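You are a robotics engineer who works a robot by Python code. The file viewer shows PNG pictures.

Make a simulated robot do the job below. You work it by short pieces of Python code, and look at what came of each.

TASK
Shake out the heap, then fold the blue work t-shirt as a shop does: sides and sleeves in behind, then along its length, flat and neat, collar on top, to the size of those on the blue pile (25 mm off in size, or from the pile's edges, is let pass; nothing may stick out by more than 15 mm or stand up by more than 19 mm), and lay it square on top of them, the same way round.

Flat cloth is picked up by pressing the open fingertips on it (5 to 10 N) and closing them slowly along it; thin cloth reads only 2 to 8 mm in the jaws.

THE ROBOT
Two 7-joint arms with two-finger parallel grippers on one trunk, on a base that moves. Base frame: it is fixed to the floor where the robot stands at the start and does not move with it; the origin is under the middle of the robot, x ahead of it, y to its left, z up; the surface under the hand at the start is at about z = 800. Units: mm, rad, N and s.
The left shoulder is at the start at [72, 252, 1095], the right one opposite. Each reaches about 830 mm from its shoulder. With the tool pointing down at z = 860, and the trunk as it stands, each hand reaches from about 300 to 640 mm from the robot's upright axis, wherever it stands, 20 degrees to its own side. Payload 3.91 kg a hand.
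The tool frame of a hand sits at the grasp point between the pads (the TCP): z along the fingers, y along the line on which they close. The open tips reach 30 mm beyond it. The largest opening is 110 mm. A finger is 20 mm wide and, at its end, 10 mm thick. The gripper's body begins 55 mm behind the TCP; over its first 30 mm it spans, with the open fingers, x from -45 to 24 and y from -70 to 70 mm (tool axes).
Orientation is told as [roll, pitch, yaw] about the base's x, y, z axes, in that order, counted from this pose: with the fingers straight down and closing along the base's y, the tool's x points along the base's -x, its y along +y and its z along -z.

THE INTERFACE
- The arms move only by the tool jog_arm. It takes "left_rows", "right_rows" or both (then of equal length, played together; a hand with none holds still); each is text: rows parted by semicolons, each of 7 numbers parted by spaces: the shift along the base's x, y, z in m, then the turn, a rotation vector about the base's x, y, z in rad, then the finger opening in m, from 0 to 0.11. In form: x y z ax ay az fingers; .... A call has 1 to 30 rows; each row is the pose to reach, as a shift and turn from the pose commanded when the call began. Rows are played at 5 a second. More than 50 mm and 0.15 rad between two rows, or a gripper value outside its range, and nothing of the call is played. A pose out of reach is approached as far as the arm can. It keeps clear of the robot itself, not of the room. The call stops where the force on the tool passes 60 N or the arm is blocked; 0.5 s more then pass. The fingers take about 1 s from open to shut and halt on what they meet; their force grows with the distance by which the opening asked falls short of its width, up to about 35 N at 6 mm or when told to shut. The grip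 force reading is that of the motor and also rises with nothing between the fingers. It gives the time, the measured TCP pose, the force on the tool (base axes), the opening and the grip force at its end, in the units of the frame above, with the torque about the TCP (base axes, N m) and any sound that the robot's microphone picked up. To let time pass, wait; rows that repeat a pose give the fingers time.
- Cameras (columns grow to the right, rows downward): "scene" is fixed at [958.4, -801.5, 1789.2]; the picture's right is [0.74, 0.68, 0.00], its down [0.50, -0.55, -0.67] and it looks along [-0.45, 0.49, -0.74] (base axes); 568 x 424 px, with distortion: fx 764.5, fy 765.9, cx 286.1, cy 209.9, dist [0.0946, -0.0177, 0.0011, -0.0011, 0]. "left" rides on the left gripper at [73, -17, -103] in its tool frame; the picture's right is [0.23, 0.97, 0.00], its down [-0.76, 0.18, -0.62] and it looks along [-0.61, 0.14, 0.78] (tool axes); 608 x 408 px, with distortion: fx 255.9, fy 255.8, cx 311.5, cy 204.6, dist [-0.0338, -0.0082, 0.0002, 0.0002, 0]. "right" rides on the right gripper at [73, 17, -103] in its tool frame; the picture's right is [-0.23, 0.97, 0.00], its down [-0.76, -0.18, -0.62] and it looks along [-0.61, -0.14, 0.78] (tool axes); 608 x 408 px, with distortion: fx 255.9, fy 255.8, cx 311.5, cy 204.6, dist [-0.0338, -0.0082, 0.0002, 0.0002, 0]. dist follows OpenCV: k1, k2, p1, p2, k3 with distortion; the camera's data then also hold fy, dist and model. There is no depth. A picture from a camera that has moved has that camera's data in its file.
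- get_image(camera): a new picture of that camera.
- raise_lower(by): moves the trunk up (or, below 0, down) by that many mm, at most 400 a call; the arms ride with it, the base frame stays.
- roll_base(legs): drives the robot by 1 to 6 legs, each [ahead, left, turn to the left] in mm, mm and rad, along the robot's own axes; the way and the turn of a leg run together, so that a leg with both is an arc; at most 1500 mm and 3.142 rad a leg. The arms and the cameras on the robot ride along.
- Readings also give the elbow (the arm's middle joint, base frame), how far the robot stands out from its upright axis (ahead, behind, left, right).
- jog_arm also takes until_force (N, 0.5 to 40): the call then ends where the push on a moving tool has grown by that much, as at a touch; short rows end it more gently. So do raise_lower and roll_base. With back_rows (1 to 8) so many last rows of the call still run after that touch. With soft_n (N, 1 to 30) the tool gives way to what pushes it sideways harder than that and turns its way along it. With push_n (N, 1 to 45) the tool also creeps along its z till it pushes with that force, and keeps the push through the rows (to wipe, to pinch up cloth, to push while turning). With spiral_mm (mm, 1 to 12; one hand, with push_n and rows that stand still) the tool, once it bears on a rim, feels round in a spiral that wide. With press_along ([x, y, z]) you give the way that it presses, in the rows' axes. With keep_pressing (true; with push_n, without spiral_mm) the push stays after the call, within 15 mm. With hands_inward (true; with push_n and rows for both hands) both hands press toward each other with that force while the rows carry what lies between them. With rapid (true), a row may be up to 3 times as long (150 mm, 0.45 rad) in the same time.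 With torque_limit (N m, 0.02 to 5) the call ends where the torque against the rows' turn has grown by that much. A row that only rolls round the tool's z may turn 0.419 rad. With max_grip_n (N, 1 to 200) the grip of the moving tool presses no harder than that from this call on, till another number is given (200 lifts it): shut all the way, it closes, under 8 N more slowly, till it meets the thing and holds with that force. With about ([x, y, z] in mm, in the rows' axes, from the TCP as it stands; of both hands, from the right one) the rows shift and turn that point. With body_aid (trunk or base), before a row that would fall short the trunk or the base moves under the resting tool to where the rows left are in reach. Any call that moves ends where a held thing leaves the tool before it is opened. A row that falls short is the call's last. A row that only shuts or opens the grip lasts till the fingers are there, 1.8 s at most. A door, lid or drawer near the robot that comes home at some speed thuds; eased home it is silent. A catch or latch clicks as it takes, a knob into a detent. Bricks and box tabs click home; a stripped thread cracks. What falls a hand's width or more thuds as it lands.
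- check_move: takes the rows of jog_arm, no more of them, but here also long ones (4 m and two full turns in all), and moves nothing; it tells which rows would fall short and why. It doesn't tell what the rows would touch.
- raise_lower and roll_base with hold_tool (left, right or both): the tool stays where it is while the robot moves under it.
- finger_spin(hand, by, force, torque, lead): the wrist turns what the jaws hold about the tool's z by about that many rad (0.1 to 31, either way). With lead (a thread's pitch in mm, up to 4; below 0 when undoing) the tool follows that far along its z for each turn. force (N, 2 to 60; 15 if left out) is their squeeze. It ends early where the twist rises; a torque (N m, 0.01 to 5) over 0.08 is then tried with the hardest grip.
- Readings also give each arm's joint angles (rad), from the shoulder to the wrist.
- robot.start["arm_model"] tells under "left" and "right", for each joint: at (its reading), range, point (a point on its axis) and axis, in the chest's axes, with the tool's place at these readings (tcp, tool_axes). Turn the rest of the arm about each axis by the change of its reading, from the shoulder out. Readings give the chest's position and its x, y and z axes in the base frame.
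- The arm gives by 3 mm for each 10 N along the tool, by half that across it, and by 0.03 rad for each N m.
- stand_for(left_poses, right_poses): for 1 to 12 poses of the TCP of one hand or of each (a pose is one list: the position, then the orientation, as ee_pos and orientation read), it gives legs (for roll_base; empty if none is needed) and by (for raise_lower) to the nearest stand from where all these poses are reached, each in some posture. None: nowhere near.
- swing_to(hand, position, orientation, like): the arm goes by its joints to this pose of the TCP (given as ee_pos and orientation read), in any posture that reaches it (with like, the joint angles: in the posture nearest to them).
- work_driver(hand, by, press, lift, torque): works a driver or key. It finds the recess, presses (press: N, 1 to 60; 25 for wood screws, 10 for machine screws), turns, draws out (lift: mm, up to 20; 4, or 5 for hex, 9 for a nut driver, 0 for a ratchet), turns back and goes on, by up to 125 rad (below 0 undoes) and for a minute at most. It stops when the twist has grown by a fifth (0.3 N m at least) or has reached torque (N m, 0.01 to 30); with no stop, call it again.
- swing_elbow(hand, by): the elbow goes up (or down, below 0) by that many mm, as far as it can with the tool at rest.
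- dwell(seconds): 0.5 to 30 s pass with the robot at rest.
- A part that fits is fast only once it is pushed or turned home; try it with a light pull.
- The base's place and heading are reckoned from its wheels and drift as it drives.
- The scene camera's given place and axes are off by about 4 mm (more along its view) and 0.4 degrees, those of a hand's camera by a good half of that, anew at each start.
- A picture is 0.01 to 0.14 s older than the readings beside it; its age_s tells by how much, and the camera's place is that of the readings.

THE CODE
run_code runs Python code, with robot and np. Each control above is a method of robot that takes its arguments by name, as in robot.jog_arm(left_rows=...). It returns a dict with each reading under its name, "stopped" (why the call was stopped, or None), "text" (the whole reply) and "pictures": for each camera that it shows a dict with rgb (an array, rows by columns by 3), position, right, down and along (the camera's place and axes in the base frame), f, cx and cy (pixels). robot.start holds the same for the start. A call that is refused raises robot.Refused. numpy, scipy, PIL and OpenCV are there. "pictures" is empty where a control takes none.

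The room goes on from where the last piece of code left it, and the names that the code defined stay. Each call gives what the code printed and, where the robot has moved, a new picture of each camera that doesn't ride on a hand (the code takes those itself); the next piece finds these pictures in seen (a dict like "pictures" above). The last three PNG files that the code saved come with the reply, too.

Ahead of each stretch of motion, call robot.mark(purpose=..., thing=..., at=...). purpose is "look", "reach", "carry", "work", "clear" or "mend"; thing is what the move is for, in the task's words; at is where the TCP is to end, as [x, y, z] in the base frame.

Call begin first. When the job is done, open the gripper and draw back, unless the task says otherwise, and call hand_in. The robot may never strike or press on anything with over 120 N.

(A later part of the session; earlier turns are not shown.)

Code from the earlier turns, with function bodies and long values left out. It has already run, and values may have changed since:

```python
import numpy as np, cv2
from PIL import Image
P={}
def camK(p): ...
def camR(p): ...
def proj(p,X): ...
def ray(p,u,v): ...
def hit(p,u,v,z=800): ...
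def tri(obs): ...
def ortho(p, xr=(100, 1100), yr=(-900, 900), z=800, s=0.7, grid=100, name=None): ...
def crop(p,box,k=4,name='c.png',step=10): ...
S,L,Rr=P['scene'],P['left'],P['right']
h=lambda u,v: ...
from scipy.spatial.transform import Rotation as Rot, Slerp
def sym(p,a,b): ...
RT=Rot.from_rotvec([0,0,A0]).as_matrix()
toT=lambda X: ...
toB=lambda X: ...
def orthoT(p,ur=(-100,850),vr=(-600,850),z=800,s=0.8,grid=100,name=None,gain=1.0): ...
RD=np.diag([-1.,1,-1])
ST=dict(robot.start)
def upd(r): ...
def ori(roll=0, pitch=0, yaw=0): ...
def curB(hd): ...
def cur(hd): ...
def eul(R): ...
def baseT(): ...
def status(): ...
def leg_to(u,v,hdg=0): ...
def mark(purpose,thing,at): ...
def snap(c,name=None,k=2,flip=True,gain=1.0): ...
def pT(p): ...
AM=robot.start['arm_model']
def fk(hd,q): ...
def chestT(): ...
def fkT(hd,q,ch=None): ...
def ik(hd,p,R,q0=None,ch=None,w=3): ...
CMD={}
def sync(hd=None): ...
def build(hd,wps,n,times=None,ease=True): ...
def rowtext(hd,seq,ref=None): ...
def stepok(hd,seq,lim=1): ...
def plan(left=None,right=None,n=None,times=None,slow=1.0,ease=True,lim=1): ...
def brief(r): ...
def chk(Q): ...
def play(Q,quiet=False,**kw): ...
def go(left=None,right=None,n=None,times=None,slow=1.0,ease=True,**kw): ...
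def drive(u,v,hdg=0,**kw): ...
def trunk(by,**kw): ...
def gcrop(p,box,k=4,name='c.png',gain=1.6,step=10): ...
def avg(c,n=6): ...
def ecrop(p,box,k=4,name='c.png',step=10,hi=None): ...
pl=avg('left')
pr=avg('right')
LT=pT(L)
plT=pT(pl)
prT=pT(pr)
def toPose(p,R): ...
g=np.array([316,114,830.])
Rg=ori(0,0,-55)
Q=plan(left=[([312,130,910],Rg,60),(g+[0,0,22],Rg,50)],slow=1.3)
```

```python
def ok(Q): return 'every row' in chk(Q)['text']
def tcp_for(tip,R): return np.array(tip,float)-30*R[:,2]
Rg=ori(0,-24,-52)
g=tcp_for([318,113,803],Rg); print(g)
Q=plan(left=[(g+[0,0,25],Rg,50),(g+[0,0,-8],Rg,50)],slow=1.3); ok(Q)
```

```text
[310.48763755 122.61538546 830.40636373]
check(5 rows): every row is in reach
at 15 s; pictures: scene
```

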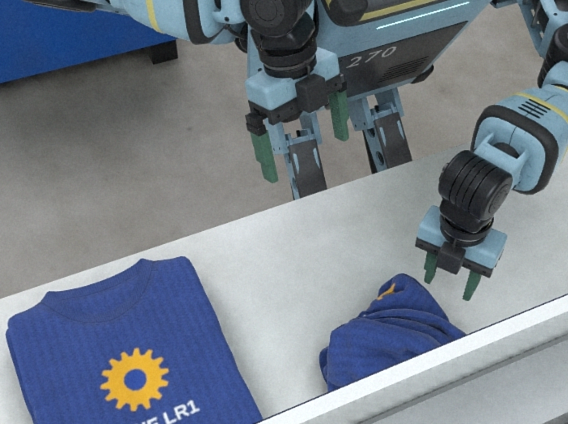

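```python
mark('reach','collar of the t-shirt',g)
go(left=[(g+[-2,3,25],Rg,50)],slow=1.3,quiet=True)
r=go(left=[(g+[0,0,-8],)],n=7,ease=False,until_force=6)
snap('left','left.png',gain=1.4)
```

```text
left joints allow a turn about the tool's z of: [0.349, -5.411]
left joints allow a turn about the tool's z of: [0.349, -5.411]
stopped in row 5 (left hand): the force on the tool changed by as much as was asked; the commanded pose now lies on the row's line, as far along as the tool got
left [309.  124.1 842.9] [ -0.7 -24.3 -51.8] open 49.9 grip 0.0 F [0.1 0.3 3.5] q [ 1.95 -0.02 -1.62  1.38 -1.92  1.12 -2.58] elb [ 184.  484. 1043.]
right [ 179.6  -50.1 1130.1] [  0.1 -15.1  14.9] open 109.9 grip 0.1 F [-0.2  0.1 -0.1] q [ 0.38  2.08  0.65  2.13 -1.03  1.44 -2.6 ] elb [ -97. -265. 1267.]
base [-218.   269.9] -0.01 chest [-162.  270. 1105.] tilt 30.1 trunk [-359.0, 156.0] t 18.1 stopped stopped in row 5 (left hand): the force on the tool changed by as much as was asked; the commanded pose now lies on the row's line, as far along as the tool got
at 18 s; pictures: scene, left.png
```

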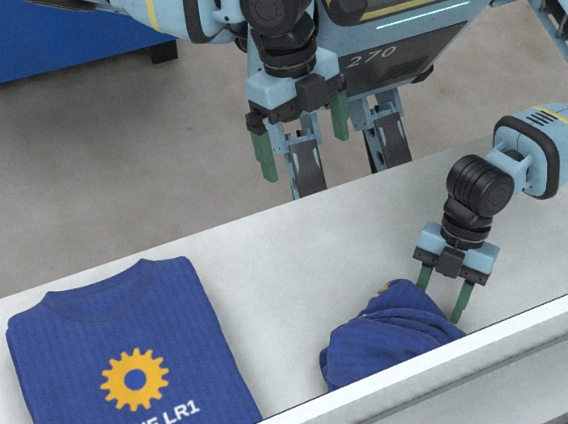

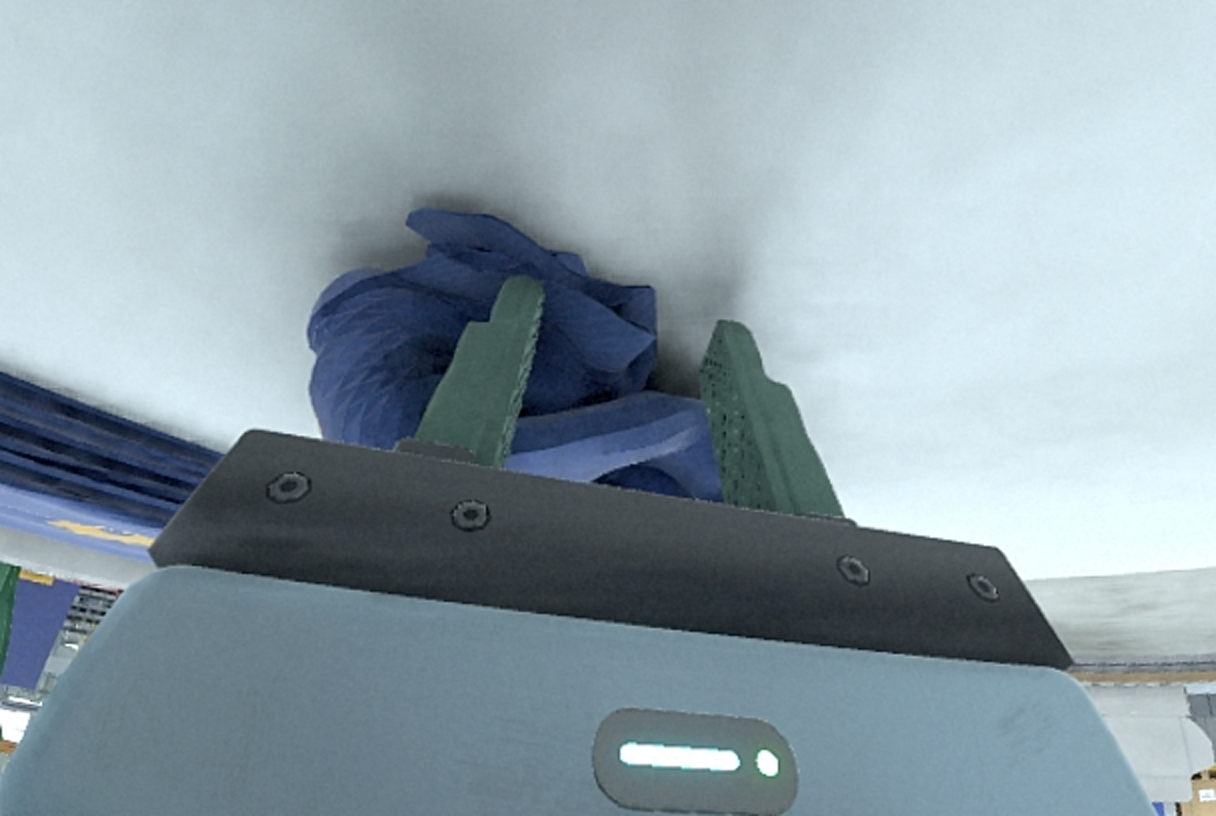

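```python
def brief(r):
    skip=('left_','right_','time','trunk travel','robot x','stands out','chest','left joints allow','right joints allow')
    return '\n'.join(l for l in r['text'].split('\n') if not l.startswith(skip))
def pinch(hands,n=6,push=6,extra=2):
    Q={}
    for hd in hands:
        p,R,o=CMD[hd]; Q[hd]=[(p,R,o*(1-(i+1)/n)) for i in range(n)]+[(p,R,0)]*extra
    return play(Q,**({'push_n':push} if push else {}))
mark('reach','collar of the t-shirt',g)
r=pinch(['left'])
snap('left','left.png',gain=1.4)
```

```text
left [309.2 123.  841.6] [ -0.1 -24.3 -52.2] open 2.3 grip 21.9 F [-1.1  0.1  6.1] q [ 1.95 -0.03 -1.62  1.37 -1.93  1.12 -2.58] elb [ 184.  482. 1043.]
right [ 179.5  -50.1 1130.2] [  0.1 -15.1  14.9] open 109.9 grip 0.0 F [ 0.1  0.2 -0.2] q [ 0.38  2.08  0.65  2.13 -1.03  1.44 -2.6 ] elb [ -97. -265. 1267.]
base [-218.   269.9] -0.01 chest [-162.  270. 1105.] tilt 30.1 trunk [-359.0, 156.0] t 20.9 stopped None
at 21 s; pictures: scene, left.png
```

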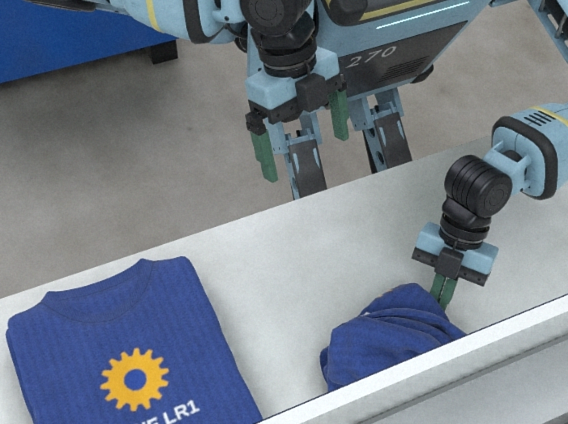

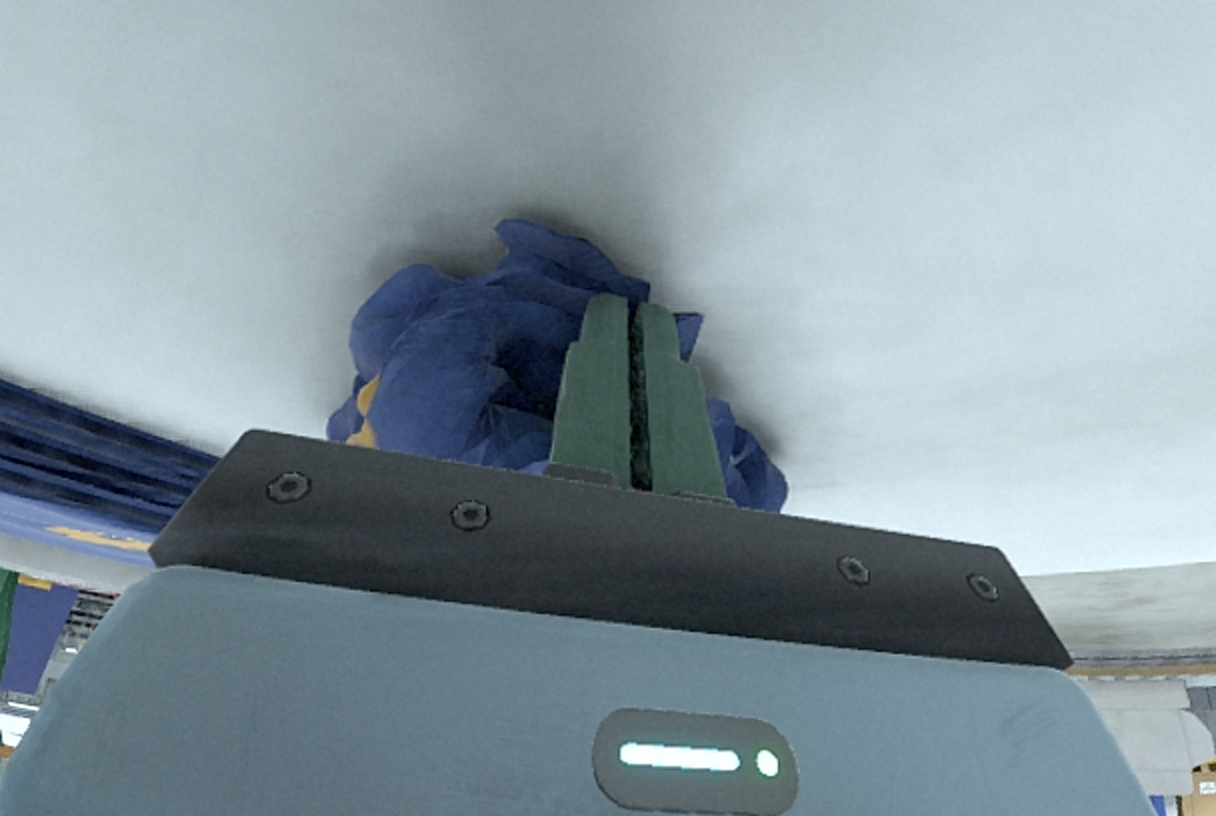

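```python
for Lw in ([([300,170,1000],ori(0,-35,-45)),([270,280,1350],ori(0,-65,-40)),([230,330,1650],ori(0,-100,-35))],
           [([300,170,1000],ori(-15,-30,-35)),([270,280,1350],ori(-60,-10,10)),([230,330,1650],ori(-95,0,50))]):
    Q=plan(left=Lw,right=[([120,-130,1280],ori(90,0,-10))],slow=1.3); ok(Q)
```

```text
check(25 rows): left hand would fall short: row 17, 18, 19, 20, 21, 22, 23, 24, 25 (row 17: the arm would meet the robot's body; short by 20.0 mm and 0.035 rad; another posture of the arm reaches the last pose; with body_aid the robot looks for a place from which the rows are in reach)
check(25 rows): every row is in reach
at 21 s; pictures: scene
```

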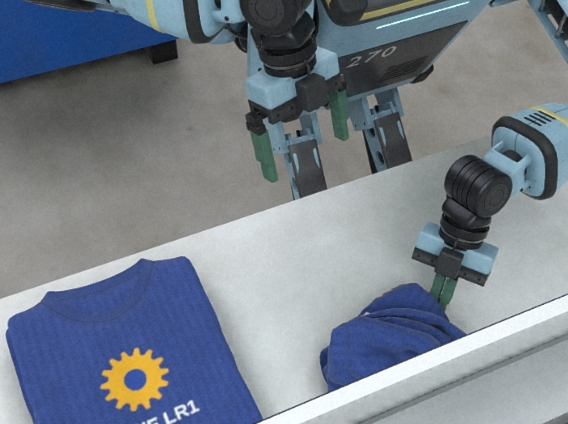

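```python
def view(p,dirv,fov=90,size=(700,900),name=None,gain=1.3,up=(0,0,1)):
    # upright pinhole re-rendering of a picture, looking along dirv (table frame)
    q=pT(p); a=np.array(dirv,float);a/=np.linalg.norm(a); r=np.cross(a,up);r/=np.linalg.norm(r); d=np.cross(a,r)
    W,H=size; f=H/2/np.tan(np.radians(fov/2))
    X,Y=np.meshgrid((np.arange(W)-W/2)/f,(np.arange(H)-H/2)/f)
    D=a+X[...,None]*r+Y[...,None]*d
    uv=proj(q,q['position']+100*D.reshape(-1,3)).reshape(H,W,2).astype(np.float32)
    im=cv2.remap((255*(p['rgb']/255.)**(1/gain)).astype(np.uint8),uv[...,0],uv[...,1],cv2.INTER_CUBIC)
    if name: Image.fromarray(im).save(name)
    return dict(rgb=im,position=q['position'],right=r,down=d,along=a,f=f,cx=W/2,cy=H/2)
def look(c,tgt,name,fov=90,size=(700,900),n=4,gain=1.4):
    p=avg(c,n); return view(p,np.array(tgt)-toT(p['position']),fov,size,name,gain)
mark('work','shake out the heap',[230,330,1650])
play(Q)
V=look('right',[230,330,1250],'right.png',fov=100)
```

```text
left [ 230.1  330.6 1647.2] [-94.7   0.1  49.7] open 1.8 grip 34.8 F [-0.7 -0.9  0.9] q [ 2.92  0.23 -0.78  1.02 -1.86  1.2  -1.18] elb [  64.  577. 1350.]
right [ 120.2 -130.4 1279.8] [90.2  0.3 -9.9] open 109.9 grip 0.1 F [ 1.3 -2.9  0.3] q [ 0.58  1.38  0.77  1.79 -0.26  1.37 -2.28] elb [-122. -313. 1053.]
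base [-218.   269.9] -0.01 chest [-162.  270. 1104.] tilt 30.2 trunk [-359.0, 156.0] t 26.7 stopped None
at 27 s; pictures: scene, right.png
```

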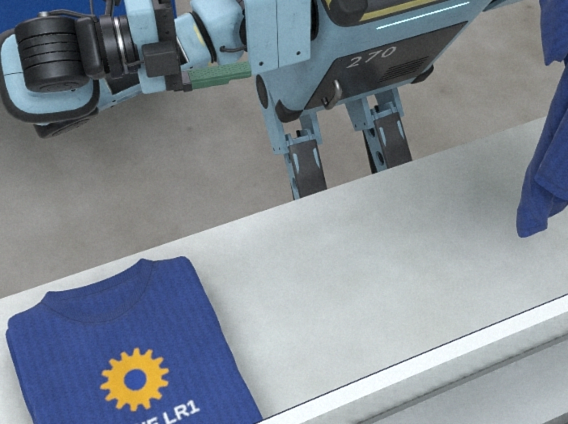

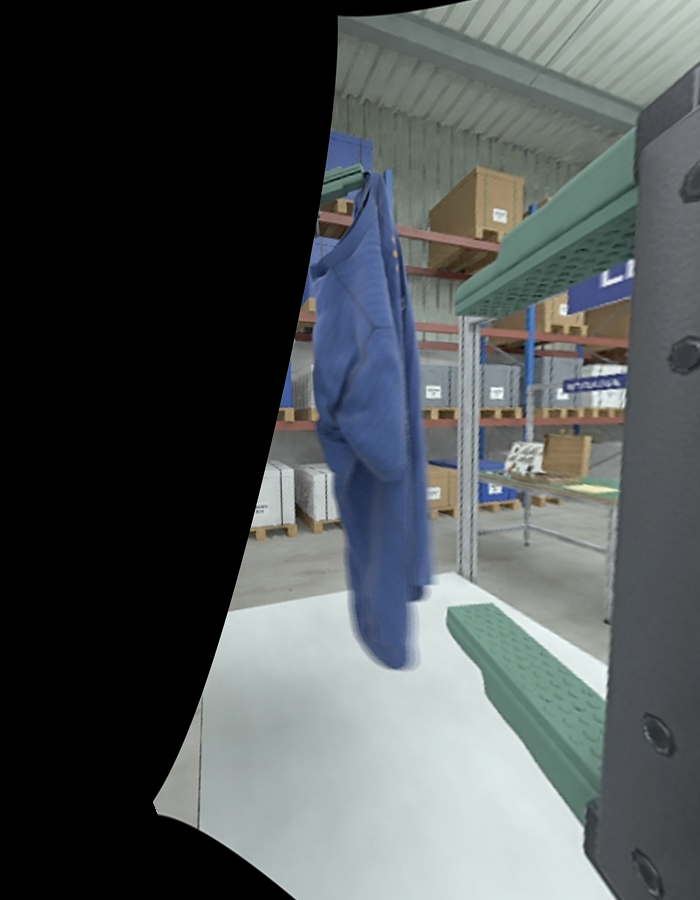

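```python
V1=look('right',[220,300,1420],'c1.png',fov=50,size=(700,1000),n=1,gain=1.5); print(ST['time']); R1=P['right']
snap('left','left.png',gain=1.4)
```

```text
26.7
at 31 s; pictures: c1.png, left.png
```

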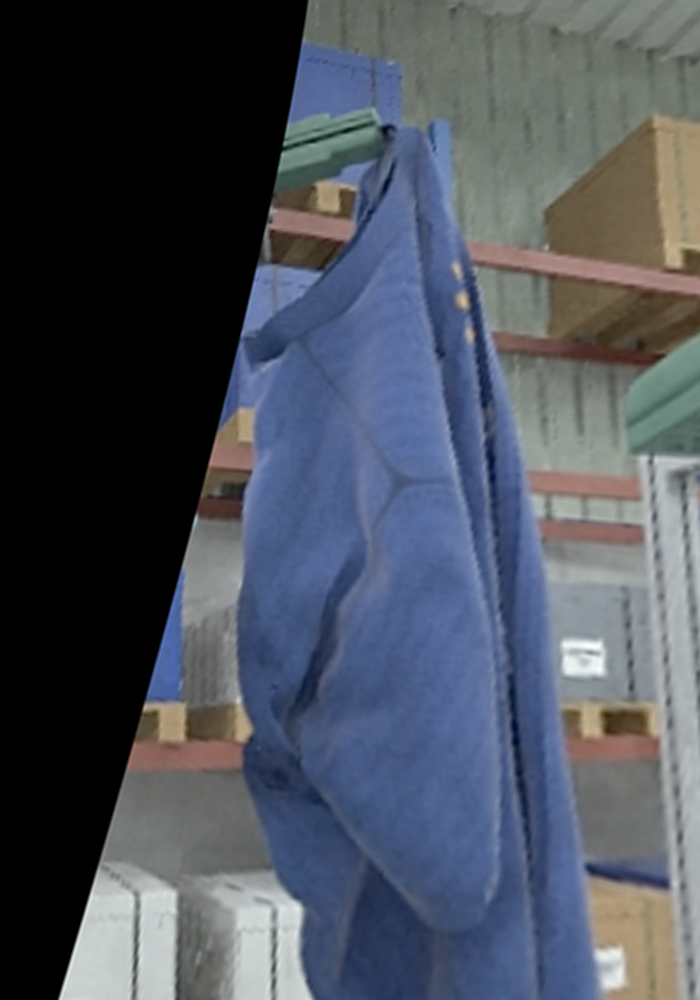

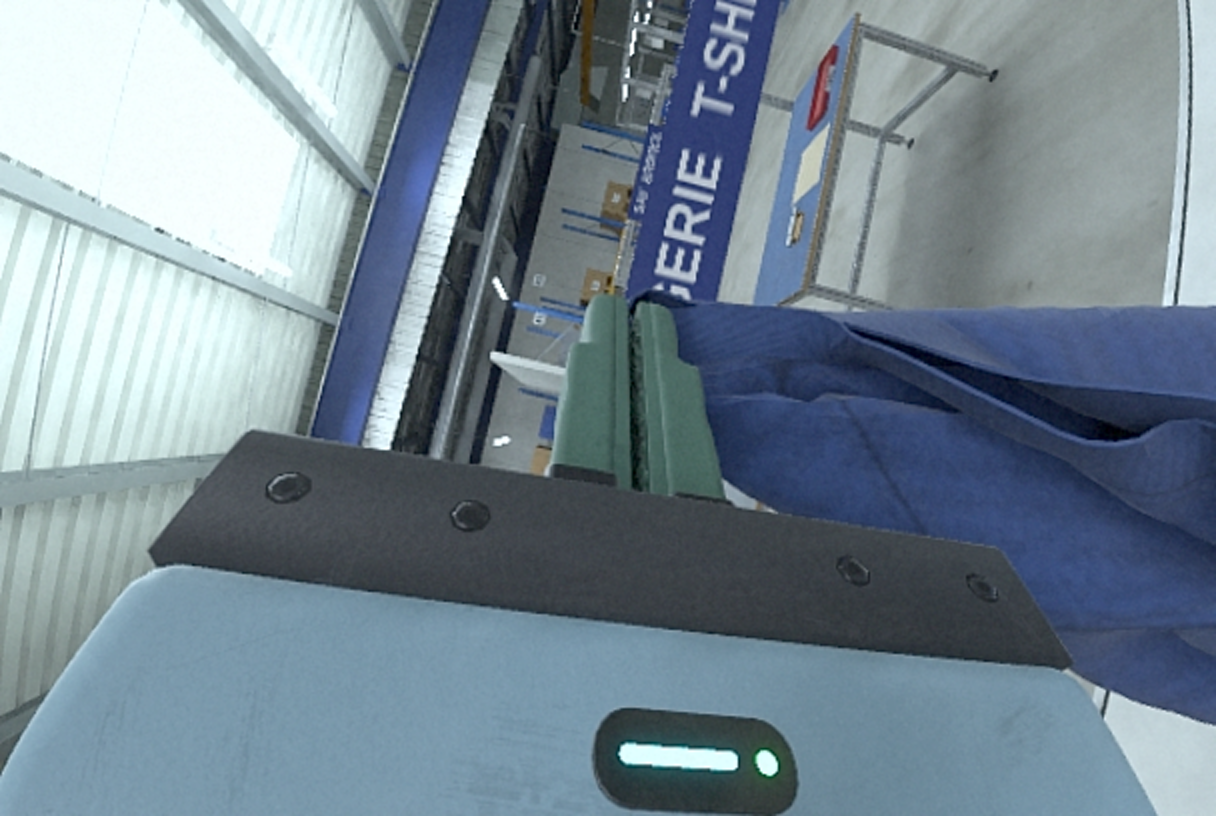

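```python
def tool(z,xh):
    z=np.array(z,float);z/=np.linalg.norm(z); x=np.array(xh,float);x=x-z*(x@z);x/=np.linalg.norm(x); return np.stack([x,np.cross(z,x),z],1)
def atv(V,u,v,ax,val):
    r=ray(V,u,v); return V['position']+r*(val-V['position'][ax])/r[ax]
for vv in(250,280,310): print(atv(V1,400,482,1,vv).round(),atv(V1,300,338,1,vv).round(),atv(V1,465,930,1,vv).round())
print(cur('left')[0]+30*cur('left')[1][:,2])
Rr_=tool([0.35,1,-0.05],[0,0,1])
Q=plan(right=[([185,150,1420],Rr_,80)]); 
if ok(Q):
    mark('reach','shoulder of the t-shirt',[185,150,1420]); play(Q)
    V2=look('right',[230,290,1380],'c1.png',fov=80,size=(900,900),n=1,gain=1.5)
```

```text
[ 228.  250. 1419.] [ 176.  250. 1487.] [ 257.  250. 1212.]
[ 240.  280. 1427.] [ 185.  280. 1499.] [ 272.  280. 1207.]
[ 253.  310. 1435.] [ 195.  310. 1511.] [ 286.  310. 1201.]
[ 252.92418423  311.25677913 1649.66332877]
check(13 rows): every row is in reach
left [ 230.6  330.8 1647.6] [-94.7   0.1  49.7] open 1.8 grip 35.0 F [-0.5 -0.9  0.7] q [ 2.92  0.23 -0.78  1.01 -1.85  1.2  -1.18] elb [  64.  576. 1350.]
right [ 185.5  150.7 1420.1] [  -5.2   87.1 -114.8] open 80.0 grip 0.0 F [ 1.1 -2.8  0.3] q [ 0.45  2.32  0.76  1.86  0.42  0.56 -1.01] elb [-106. -213. 1333.]
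base [-218.   269.9] -0.01 chest [-162.  270. 1104.] tilt 30.2 trunk [-359.0, 156.0] t 33.8 stopped None
at 34 s; pictures: scene, c1.png
```

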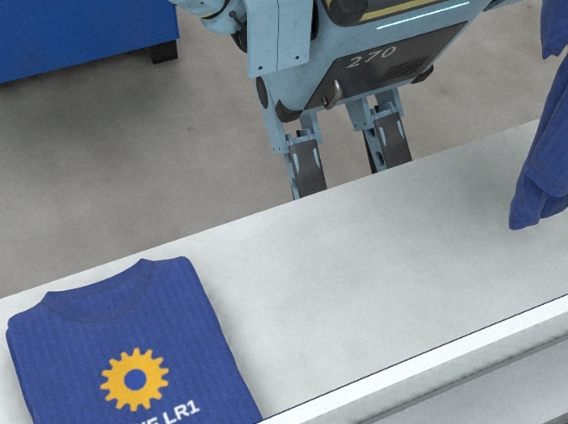

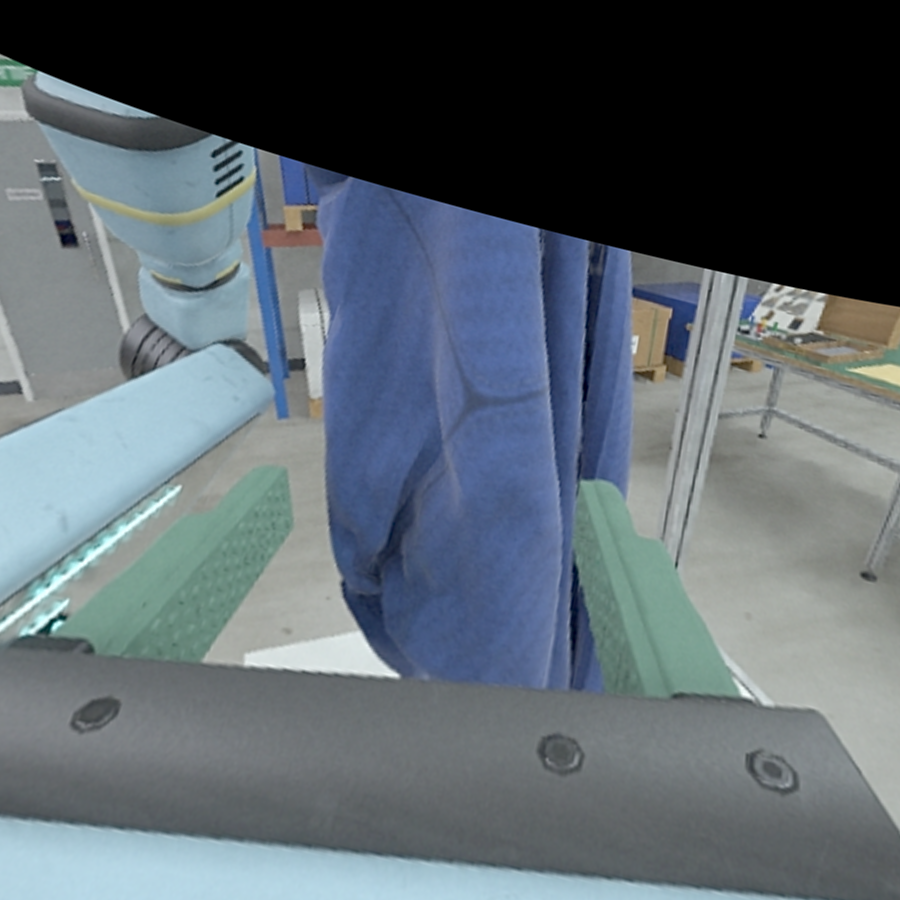

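```python
V2=look('right',[230,290,1380],'c1.png',fov=80,size=(900,900),n=1,gain=1.5)
print('junction',tri([(V1,400,482),(V2,471,402)]))
print('front edge',tri([(V1,455,481),(V2,546,394)]))
print('back seam',tri([(V1,368,545),(V2,443,447)]))
print('back armpit',tri([(V1,288,728),(V2,376,570)]))
print('neck',tri([(V1,250,350),(V2,312,178)]))
print('seam mid',tri([(V1,345,400),(V2,425,255)]))
```

```text
junction (array([ 228.87974689,  252.19672858, 1419.63201677]), [np.float64(0.2856346180421275), np.float64(0.28563461804209844)])
front edge (array([ 258.82526218,  248.50498937, 1421.8502592 ]), [np.float64(2.028044160196363), np.float64(2.028044160196357)])
back seam (array([ 220.75682976,  272.39012536, 1391.02251487]), [np.float64(1.2479984982241592), np.float64(1.247998498224148)])
back armpit (array([ 189.00235177,  303.76165617, 1302.0777253 ]), [np.float64(0.4528620466884768), np.float64(0.45286204668850266)])
neck (array([ 173.49392729,  327.8135597 , 1505.79975066]), [np.float64(2.7433831448496986), np.float64(2.743383144849659)])
seam mid (array([ 218.71190856,  298.5811938 , 1473.96227079]), [np.float64(2.075832317246481), np.float64(2.075832317246605)])
at 34 s; pictures: c1.png
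```

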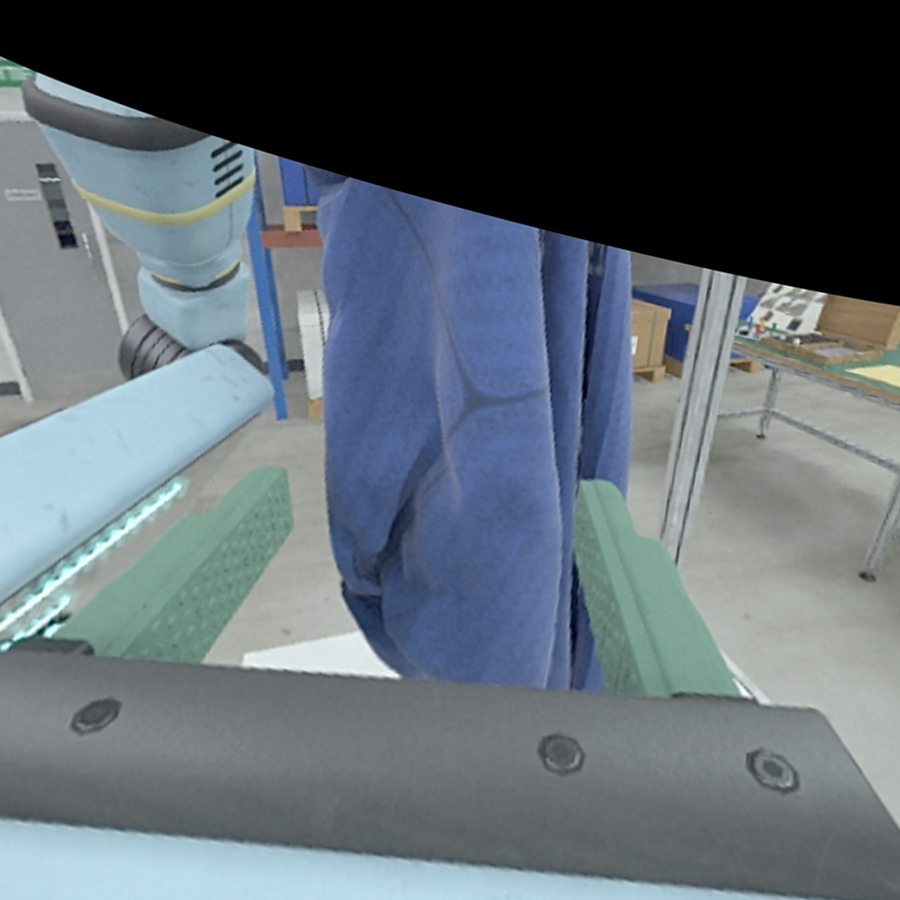

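```python
J=np.array([229,252,1421.]); Rj=tool([0.52,0.8,-0.35],[0,0,1]); zj=Rj[:,2]
Q=plan(right=[(J-55*zj,Rj,68),(J-2*zj,Rj,68)],slow=2.0)
if ok(Q):
    mark('reach','shoulder of the t-shirt',J); play(Q)
    snap('right','right.png',gain=1.4)
```

```text
check(9 rows): every row is in reach
left [ 230.1  330.2 1647.6] [-94.7   0.   49.6] open 1.8 grip 35.6 F [-0.6 -0.9  0.7] q [ 2.92  0.23 -0.78  1.02 -1.86  1.2  -1.18] elb [  64.  577. 1350.]
right [ 227.8  250.1 1422. ] [ 1.000e-01  6.960e+01 -1.232e+02] open 66.9 grip 0.0 F [ 0.7 -1.8  0. ] q [ 0.05  2.56  1.37  1.61 -0.8   0.74  0.18] elb [  -6. -141. 1355.]
base [-218.   269.9] -0.01 chest [-162.  270. 1105.] tilt 30.1 trunk [-359.0, 156.0] t 36.7 stopped None
at 37 s; pictures: scene, right.png
```

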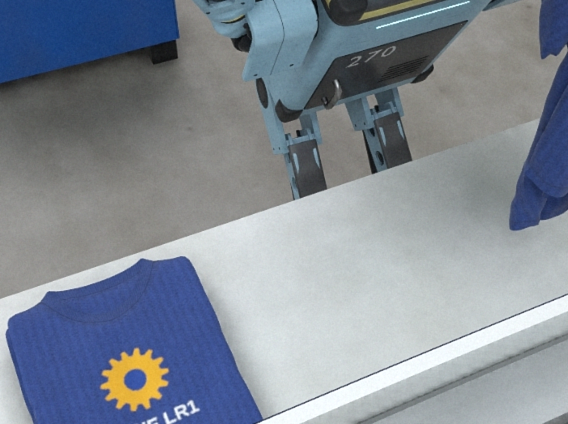

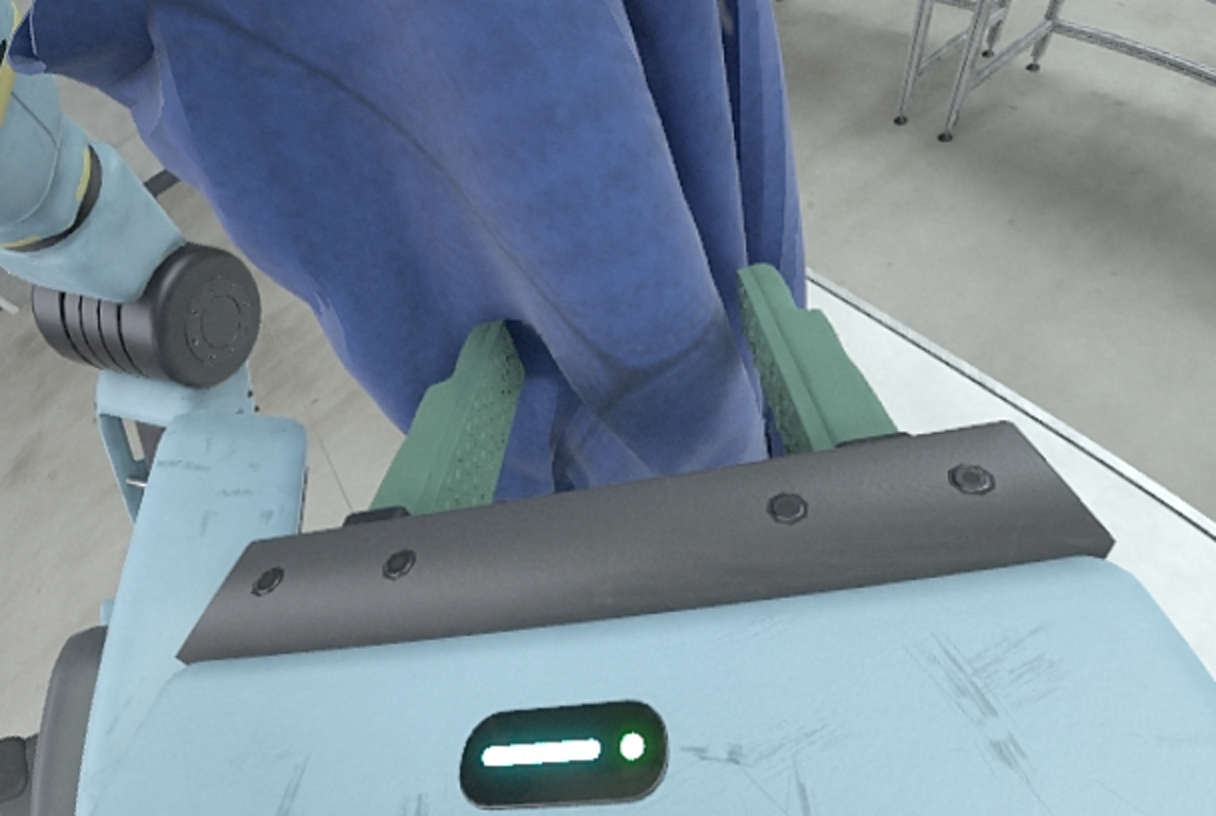

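```python
mark('reach','shoulder of the t-shirt',J+4*zj)
go(right=[(J+4*zj,Rj,30),(J+4*zj,Rj,0),(J+4*zj,Rj,0)],n=8,times=[3,6,8],ease=False)
snap('right','right.png',gain=1.4)
```

```text
left [ 230.7  330.5 1647.5] [-94.6   0.1  49.7] open 1.8 grip 34.6 F [-0.5 -0.9  0.7] q [ 2.92  0.23 -0.78  1.02 -1.86  1.2  -1.18] elb [  64.  577. 1350.]
right [ 231.4  254.9 1419.7] [ 1.000e-01  6.970e+01 -1.232e+02] open 3.9 grip 23.2 F [ 1.  -1.9  0.2] q [-0.05  2.56  1.51  1.61 -0.95  0.8   0.27] elb [  17. -140. 1341.]
base [-218.   269.9] -0.01 chest [-162.  270. 1105.] tilt 30.1 trunk [-359.0, 156.0] t 40.2 stopped None
at 40 s; pictures: scene, right.png
```

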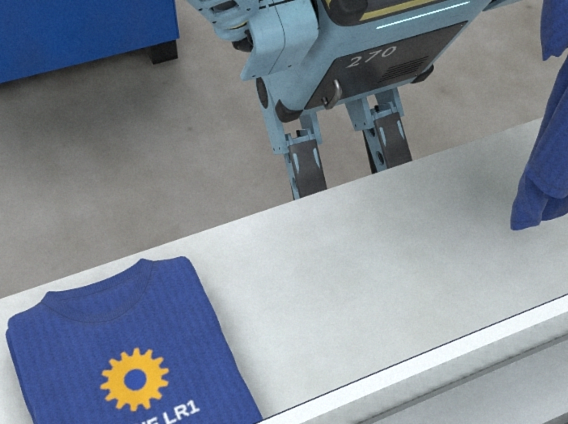

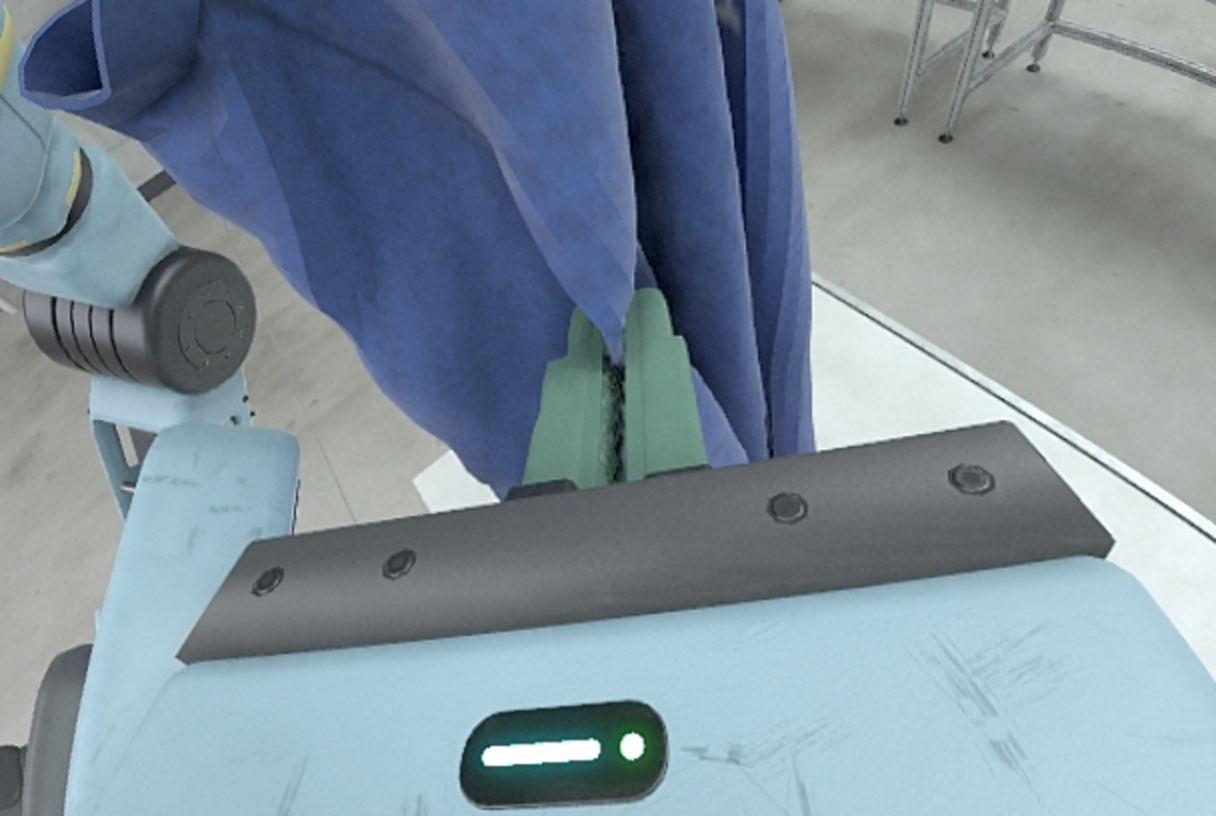

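```python
Rh=tool([0.3,1,0.05],[0,0,1]); Rl0=cur('left')[1]
Q1=plan(right=[([225,140,1520],tool([0.4,1,-0.2],[0,0,1])),([215,130,1660],Rh)],left=[([225,385,1590],Rl0),([215,335,1510],Rl0)],times=[1,2],slow=1.8)
print([round(np.linalg.norm(a[0]+30*a[1][:,2]-b[0]-30*b[1][:,2])) for a,b in zip(Q1['left'],Q1['right'])])
ok(Q1)
```

```text
[236, 228, 224, 222, 220, 213, 203, 197, 195, 199, 207, 217]
check(12 rows): right hand would fall short: row 9, 10, 11, 12 (row 9: joint 2 at its end (1 is at the shoulder); short by 9.0 mm and 0.017 rad; another posture of the arm reaches the last pose; with body_aid the robot looks for a place from which the rows are in reach)
at 40 s; pictures: scene
```

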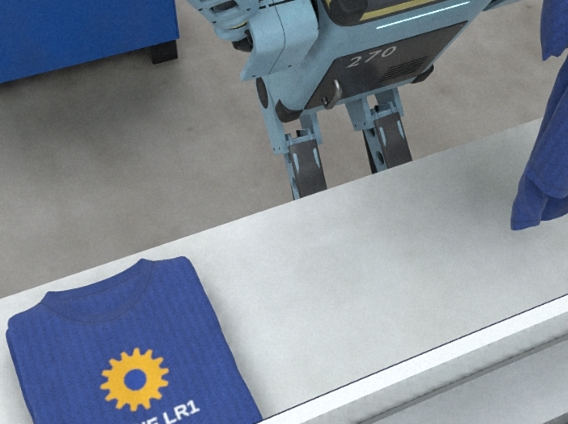

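```python
def sols(hd,p,R,n=40,ch=None,seed=0):
    rs=np.random.RandomState(seed); rg=np.array(AM[hd]['range']); out=[]
    for i in range(n):
        q,e=ik(hd,np.array(p,float),R,rs.uniform(rg[:,0],rg[:,1]),ch,w=0.3)
        if e<2: out.append(q)
    return out
def show(hd,p,R,n=30):
    ss=sols(hd,p,R,n)
    for q in sorted(ss,key=lambda q:q[0]): print(np.round(q,2),fkT(hd,q)[2][3].round())
show('right',*cur('right')); print(); show('right',[215,130,1660],Rh)
```

```text
[ 2.27 -0.19 -0.06  1.6   0.89 -1.99 -2.91] [ 171.   83. 1180.]
[ 2.27 -0.19 -0.07  1.6  -2.25  1.99  0.23] [ 171.   82. 1180.]
[ 2.28 -0.11 -0.15  1.6   0.99 -1.92 -2.85] [ 174.   59. 1183.]
[ 2.38  0.19 -0.48  1.6   1.32 -1.61 -2.72] [ 164.  -31. 1211.]
[ 2.38  0.19 -0.49  1.6  -1.82  1.61  0.43] [ 164.  -32. 1211.]
[ 2.44  0.28 -0.62  1.6  -1.71  1.49  0.45] [ 152.  -60. 1226.]
[ 2.5   0.36 -0.73  1.6   1.52 -1.39 -2.68] [ 139.  -80. 1240.]
[ 2.57  0.42 -0.86  1.6  -1.53  1.29  0.46] [ 124.  -98. 1255.]
[ 2.65  0.48 -0.99  1.6  -1.44  1.19  0.45] [ 106. -114. 1271.]
[ 2.8   0.54 -1.22  1.6   1.86 -1.03 -2.73] [  76. -131. 1297.]
[ 2.89  0.57 -1.35  1.6  -1.18  0.95  0.38] [  57. -137. 1311.]
[ 2.95  0.57 -1.43  1.6  -1.12  0.91  0.35] [  46. -139. 1320.]

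[ 2.95  0.11 -0.02  0.45 -1.77  1.54 -0.28] [  50.  -20. 1363.]
[ 2.95  0.11 -0.    0.45 -1.79  1.54 -0.28] [  50.  -20. 1363.]
[ 2.95  0.11 -0.01  0.45  1.36 -1.54  2.86] [  50.  -20. 1363.]
[ 2.95  0.11  0.01  0.45 -1.79  1.54 -0.28] [  50.  -19. 1363.]
[ 2.95  0.11 -0.01  0.45 -1.78  1.54 -0.28] [  50.  -20. 1363.]
[ 2.95  0.11  0.01  0.45  1.34 -1.54  2.86] [  50.  -19. 1363.]
[ 2.95  0.11 -0.01  0.45 -1.78  1.54 -0.28] [  50.  -20. 1363.]
[ 2.95  0.11 -0.02  0.45 -1.77  1.54 -0.28] [  50.  -20. 1363.]
at 40 s; pictures: none, as the robot has not moved
```

```python
for zt,zl in((1620,1490),(1590,1460)):
    Q1=plan(right=[([215,140,1500],tool([0.4,1,-0.2],[0,0,1])),([190,120,zt],Rh)],left=[([215,385,1570],Rl0),([190,325,zl],Rl0)],times=[1,2],slow=1.8)
    print([round(np.linalg.norm(a[0]+30*a[1][:,2]-b[0]-30*b[1][:,2])) for a,b in zip(Q1['left'],Q1['right'])])
    if ok(Q1): break
```

```text
[234, 225, 220, 219, 216, 209, 202, 197, 196, 199, 204]
check(11 rows): every row is in reach
at 40 s; pictures: scene
```

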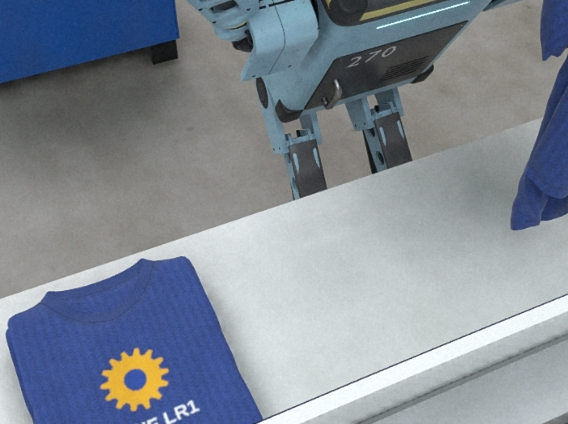

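```python
mark('work','shake out the heap',[190,120,1620]); play(Q1,quiet=True)
Q=plan(left=[([190,322,1480],Rl0,45),([150,420,1430],ori(-92,0,30),80),([130,480,1270],ori(-90,0,-3),90)],times=[3,6,11],n=12)
if ok(Q):
    mark('reach','other shoulder of the t-shirt',[130,480,1270]); play(Q)
    V1=look('left',[200,160,1250],'c1.png',fov=100,n=1)
```

```text
check(14 rows): every row is in reach
left [ 130.2  480.5 1267.7] [-89.7  -0.1  -3.1] open 90.4 grip 0.1 F [-0.  -0.4  0.4] q [ 1.47  0.9  -0.03  2.12 -0.7   1.15 -1.87] elb [ 43. 782. 998.]
right [ 189.8  120.2 1619.3] [-176.9   87.2   76.2] open 3.9 grip 23.8 F [ 1.2 -2.9 -1.1] q [-0.1   2.55  1.86  0.99 -0.55  1.07 -0.25] elb [  20. -144. 1336.]
base [-218.   269.9] -0.01 chest [-162.  270. 1105.] tilt 30.2 trunk [-359.0, 156.0] t 46.9 stopped None
at 47 s; pictures: scene, c1.png
```

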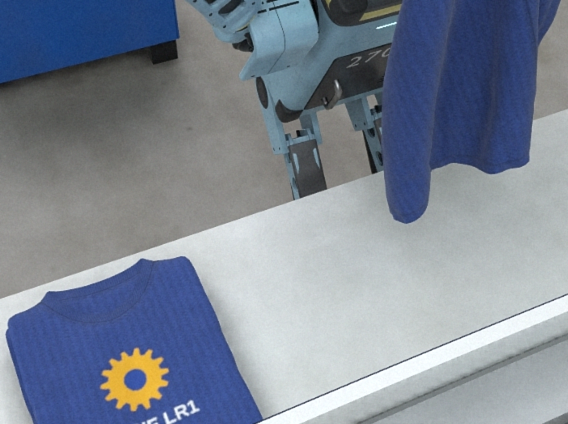

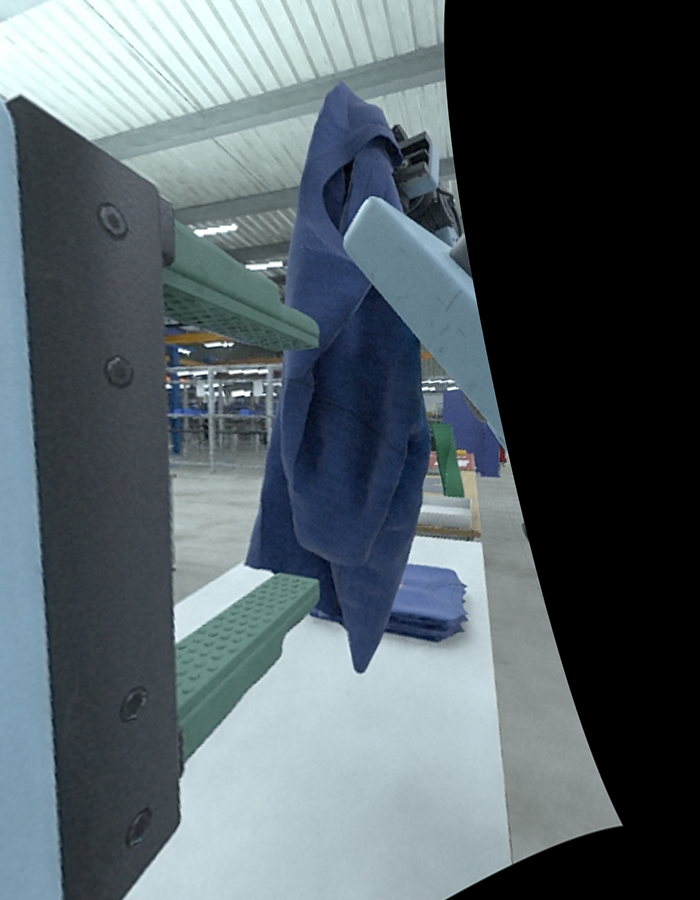

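```python
p=avg('left',4); print(ST['time'])
V1=view(p,np.array([200,200,1320])-toT(p['position']),fov=55,size=(800,1000),name='c1.png',gain=2.0); L1=p
snap('right','right.png',gain=1.4)
```

```text
46.9
at 48 s; pictures: c1.png, right.png
```

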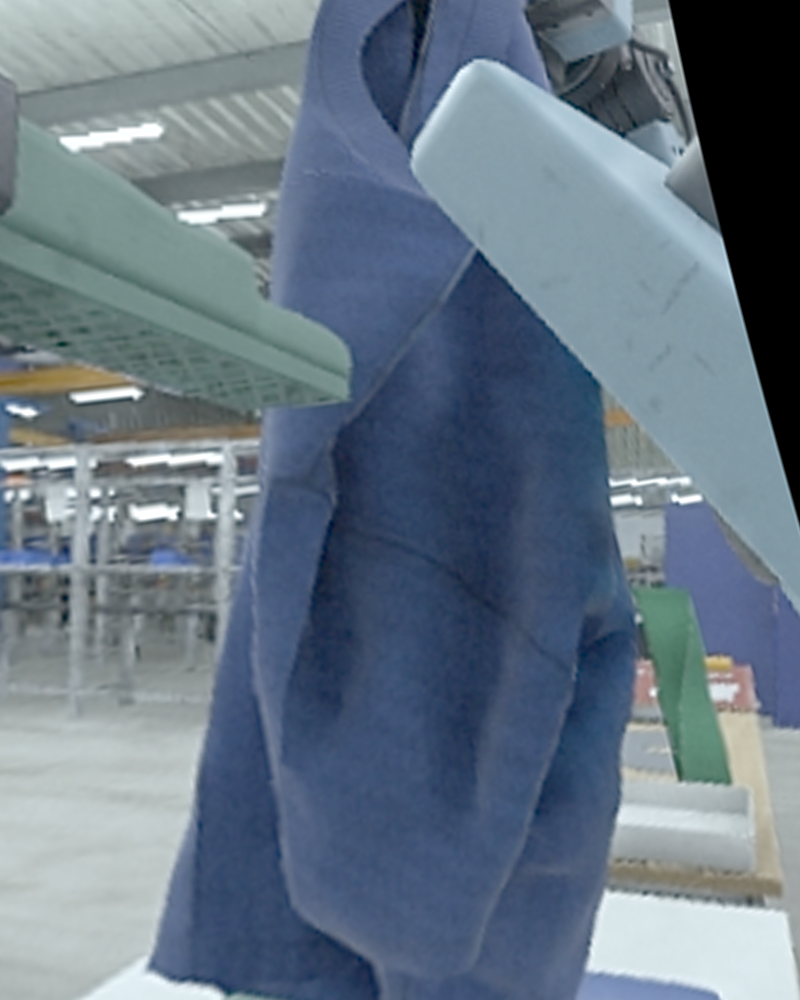

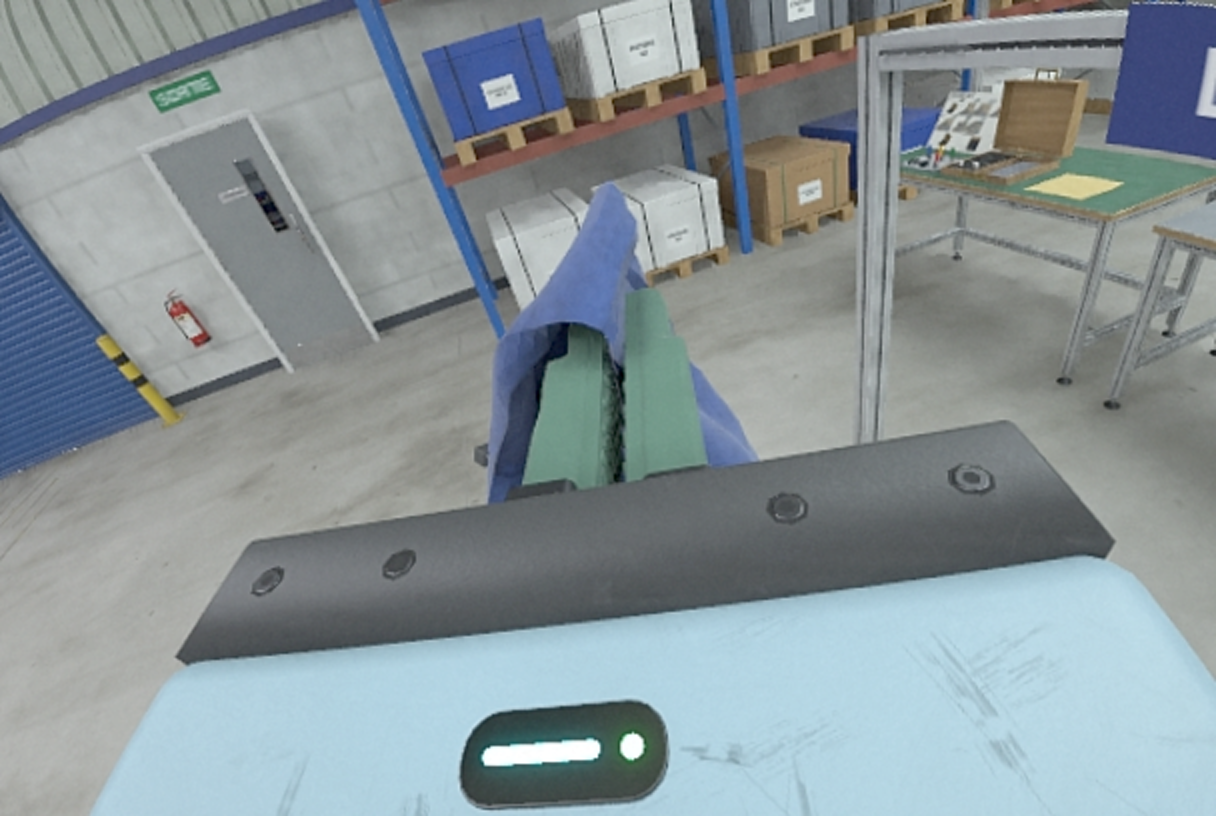

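```python
for vv in(260,230,200): print(atv(V1,333,495,1,vv).round(),atv(V1,420,160,1,vv).round(),atv(V1,440,975,1,vv).round())
Rl_=tool([0.2,-1,-0.15],[0,0,1])
Q=plan(left=[([200,370,1315],Rl_,75)])
if ok(Q):
    mark('reach','other shoulder of the t-shirt',[200,370,1315]); play(Q)
    p=avg('left',3); V2=view(p,np.array([220,230,1290])-toT(p['position']),fov=75,size=(900,900),name='c1.png',gain=2.0)
```

```text
[ 205.  260. 1317.] [ 171.  260. 1441.] [ 164.  260. 1150.]
[ 218.  230. 1320.] [ 181.  230. 1455.] [ 174.  230. 1138.]
[ 231.  200. 1323.] [ 191.  200. 1470.] [ 183.  200. 1126.]
check(14 rows): every row is in reach
left [ 200.6  370.1 1312.9] [  0.9  81.7 102. ] open 75.4 grip 0.1 F [-0.  -0.4  0.7] q [ 2.21  0.91 -0.86  2.   -0.97  0.82 -0.09] elb [  75.  770. 1139.]
right [ 190.5  119.7 1619.4] [-176.6   87.2   76.5] open 3.9 grip 22.7 F [ 1.3 -2.6 -1.4] q [-0.1   2.55  1.86  0.98 -0.55  1.07 -0.25] elb [  20. -144. 1336.]
base [-218.   269.9] -0.01 chest [-162.  269. 1104.] tilt 30.2 trunk [-359.0, 156.0] t 50.9 stopped None
at 51 s; pictures: scene, c1.png
```

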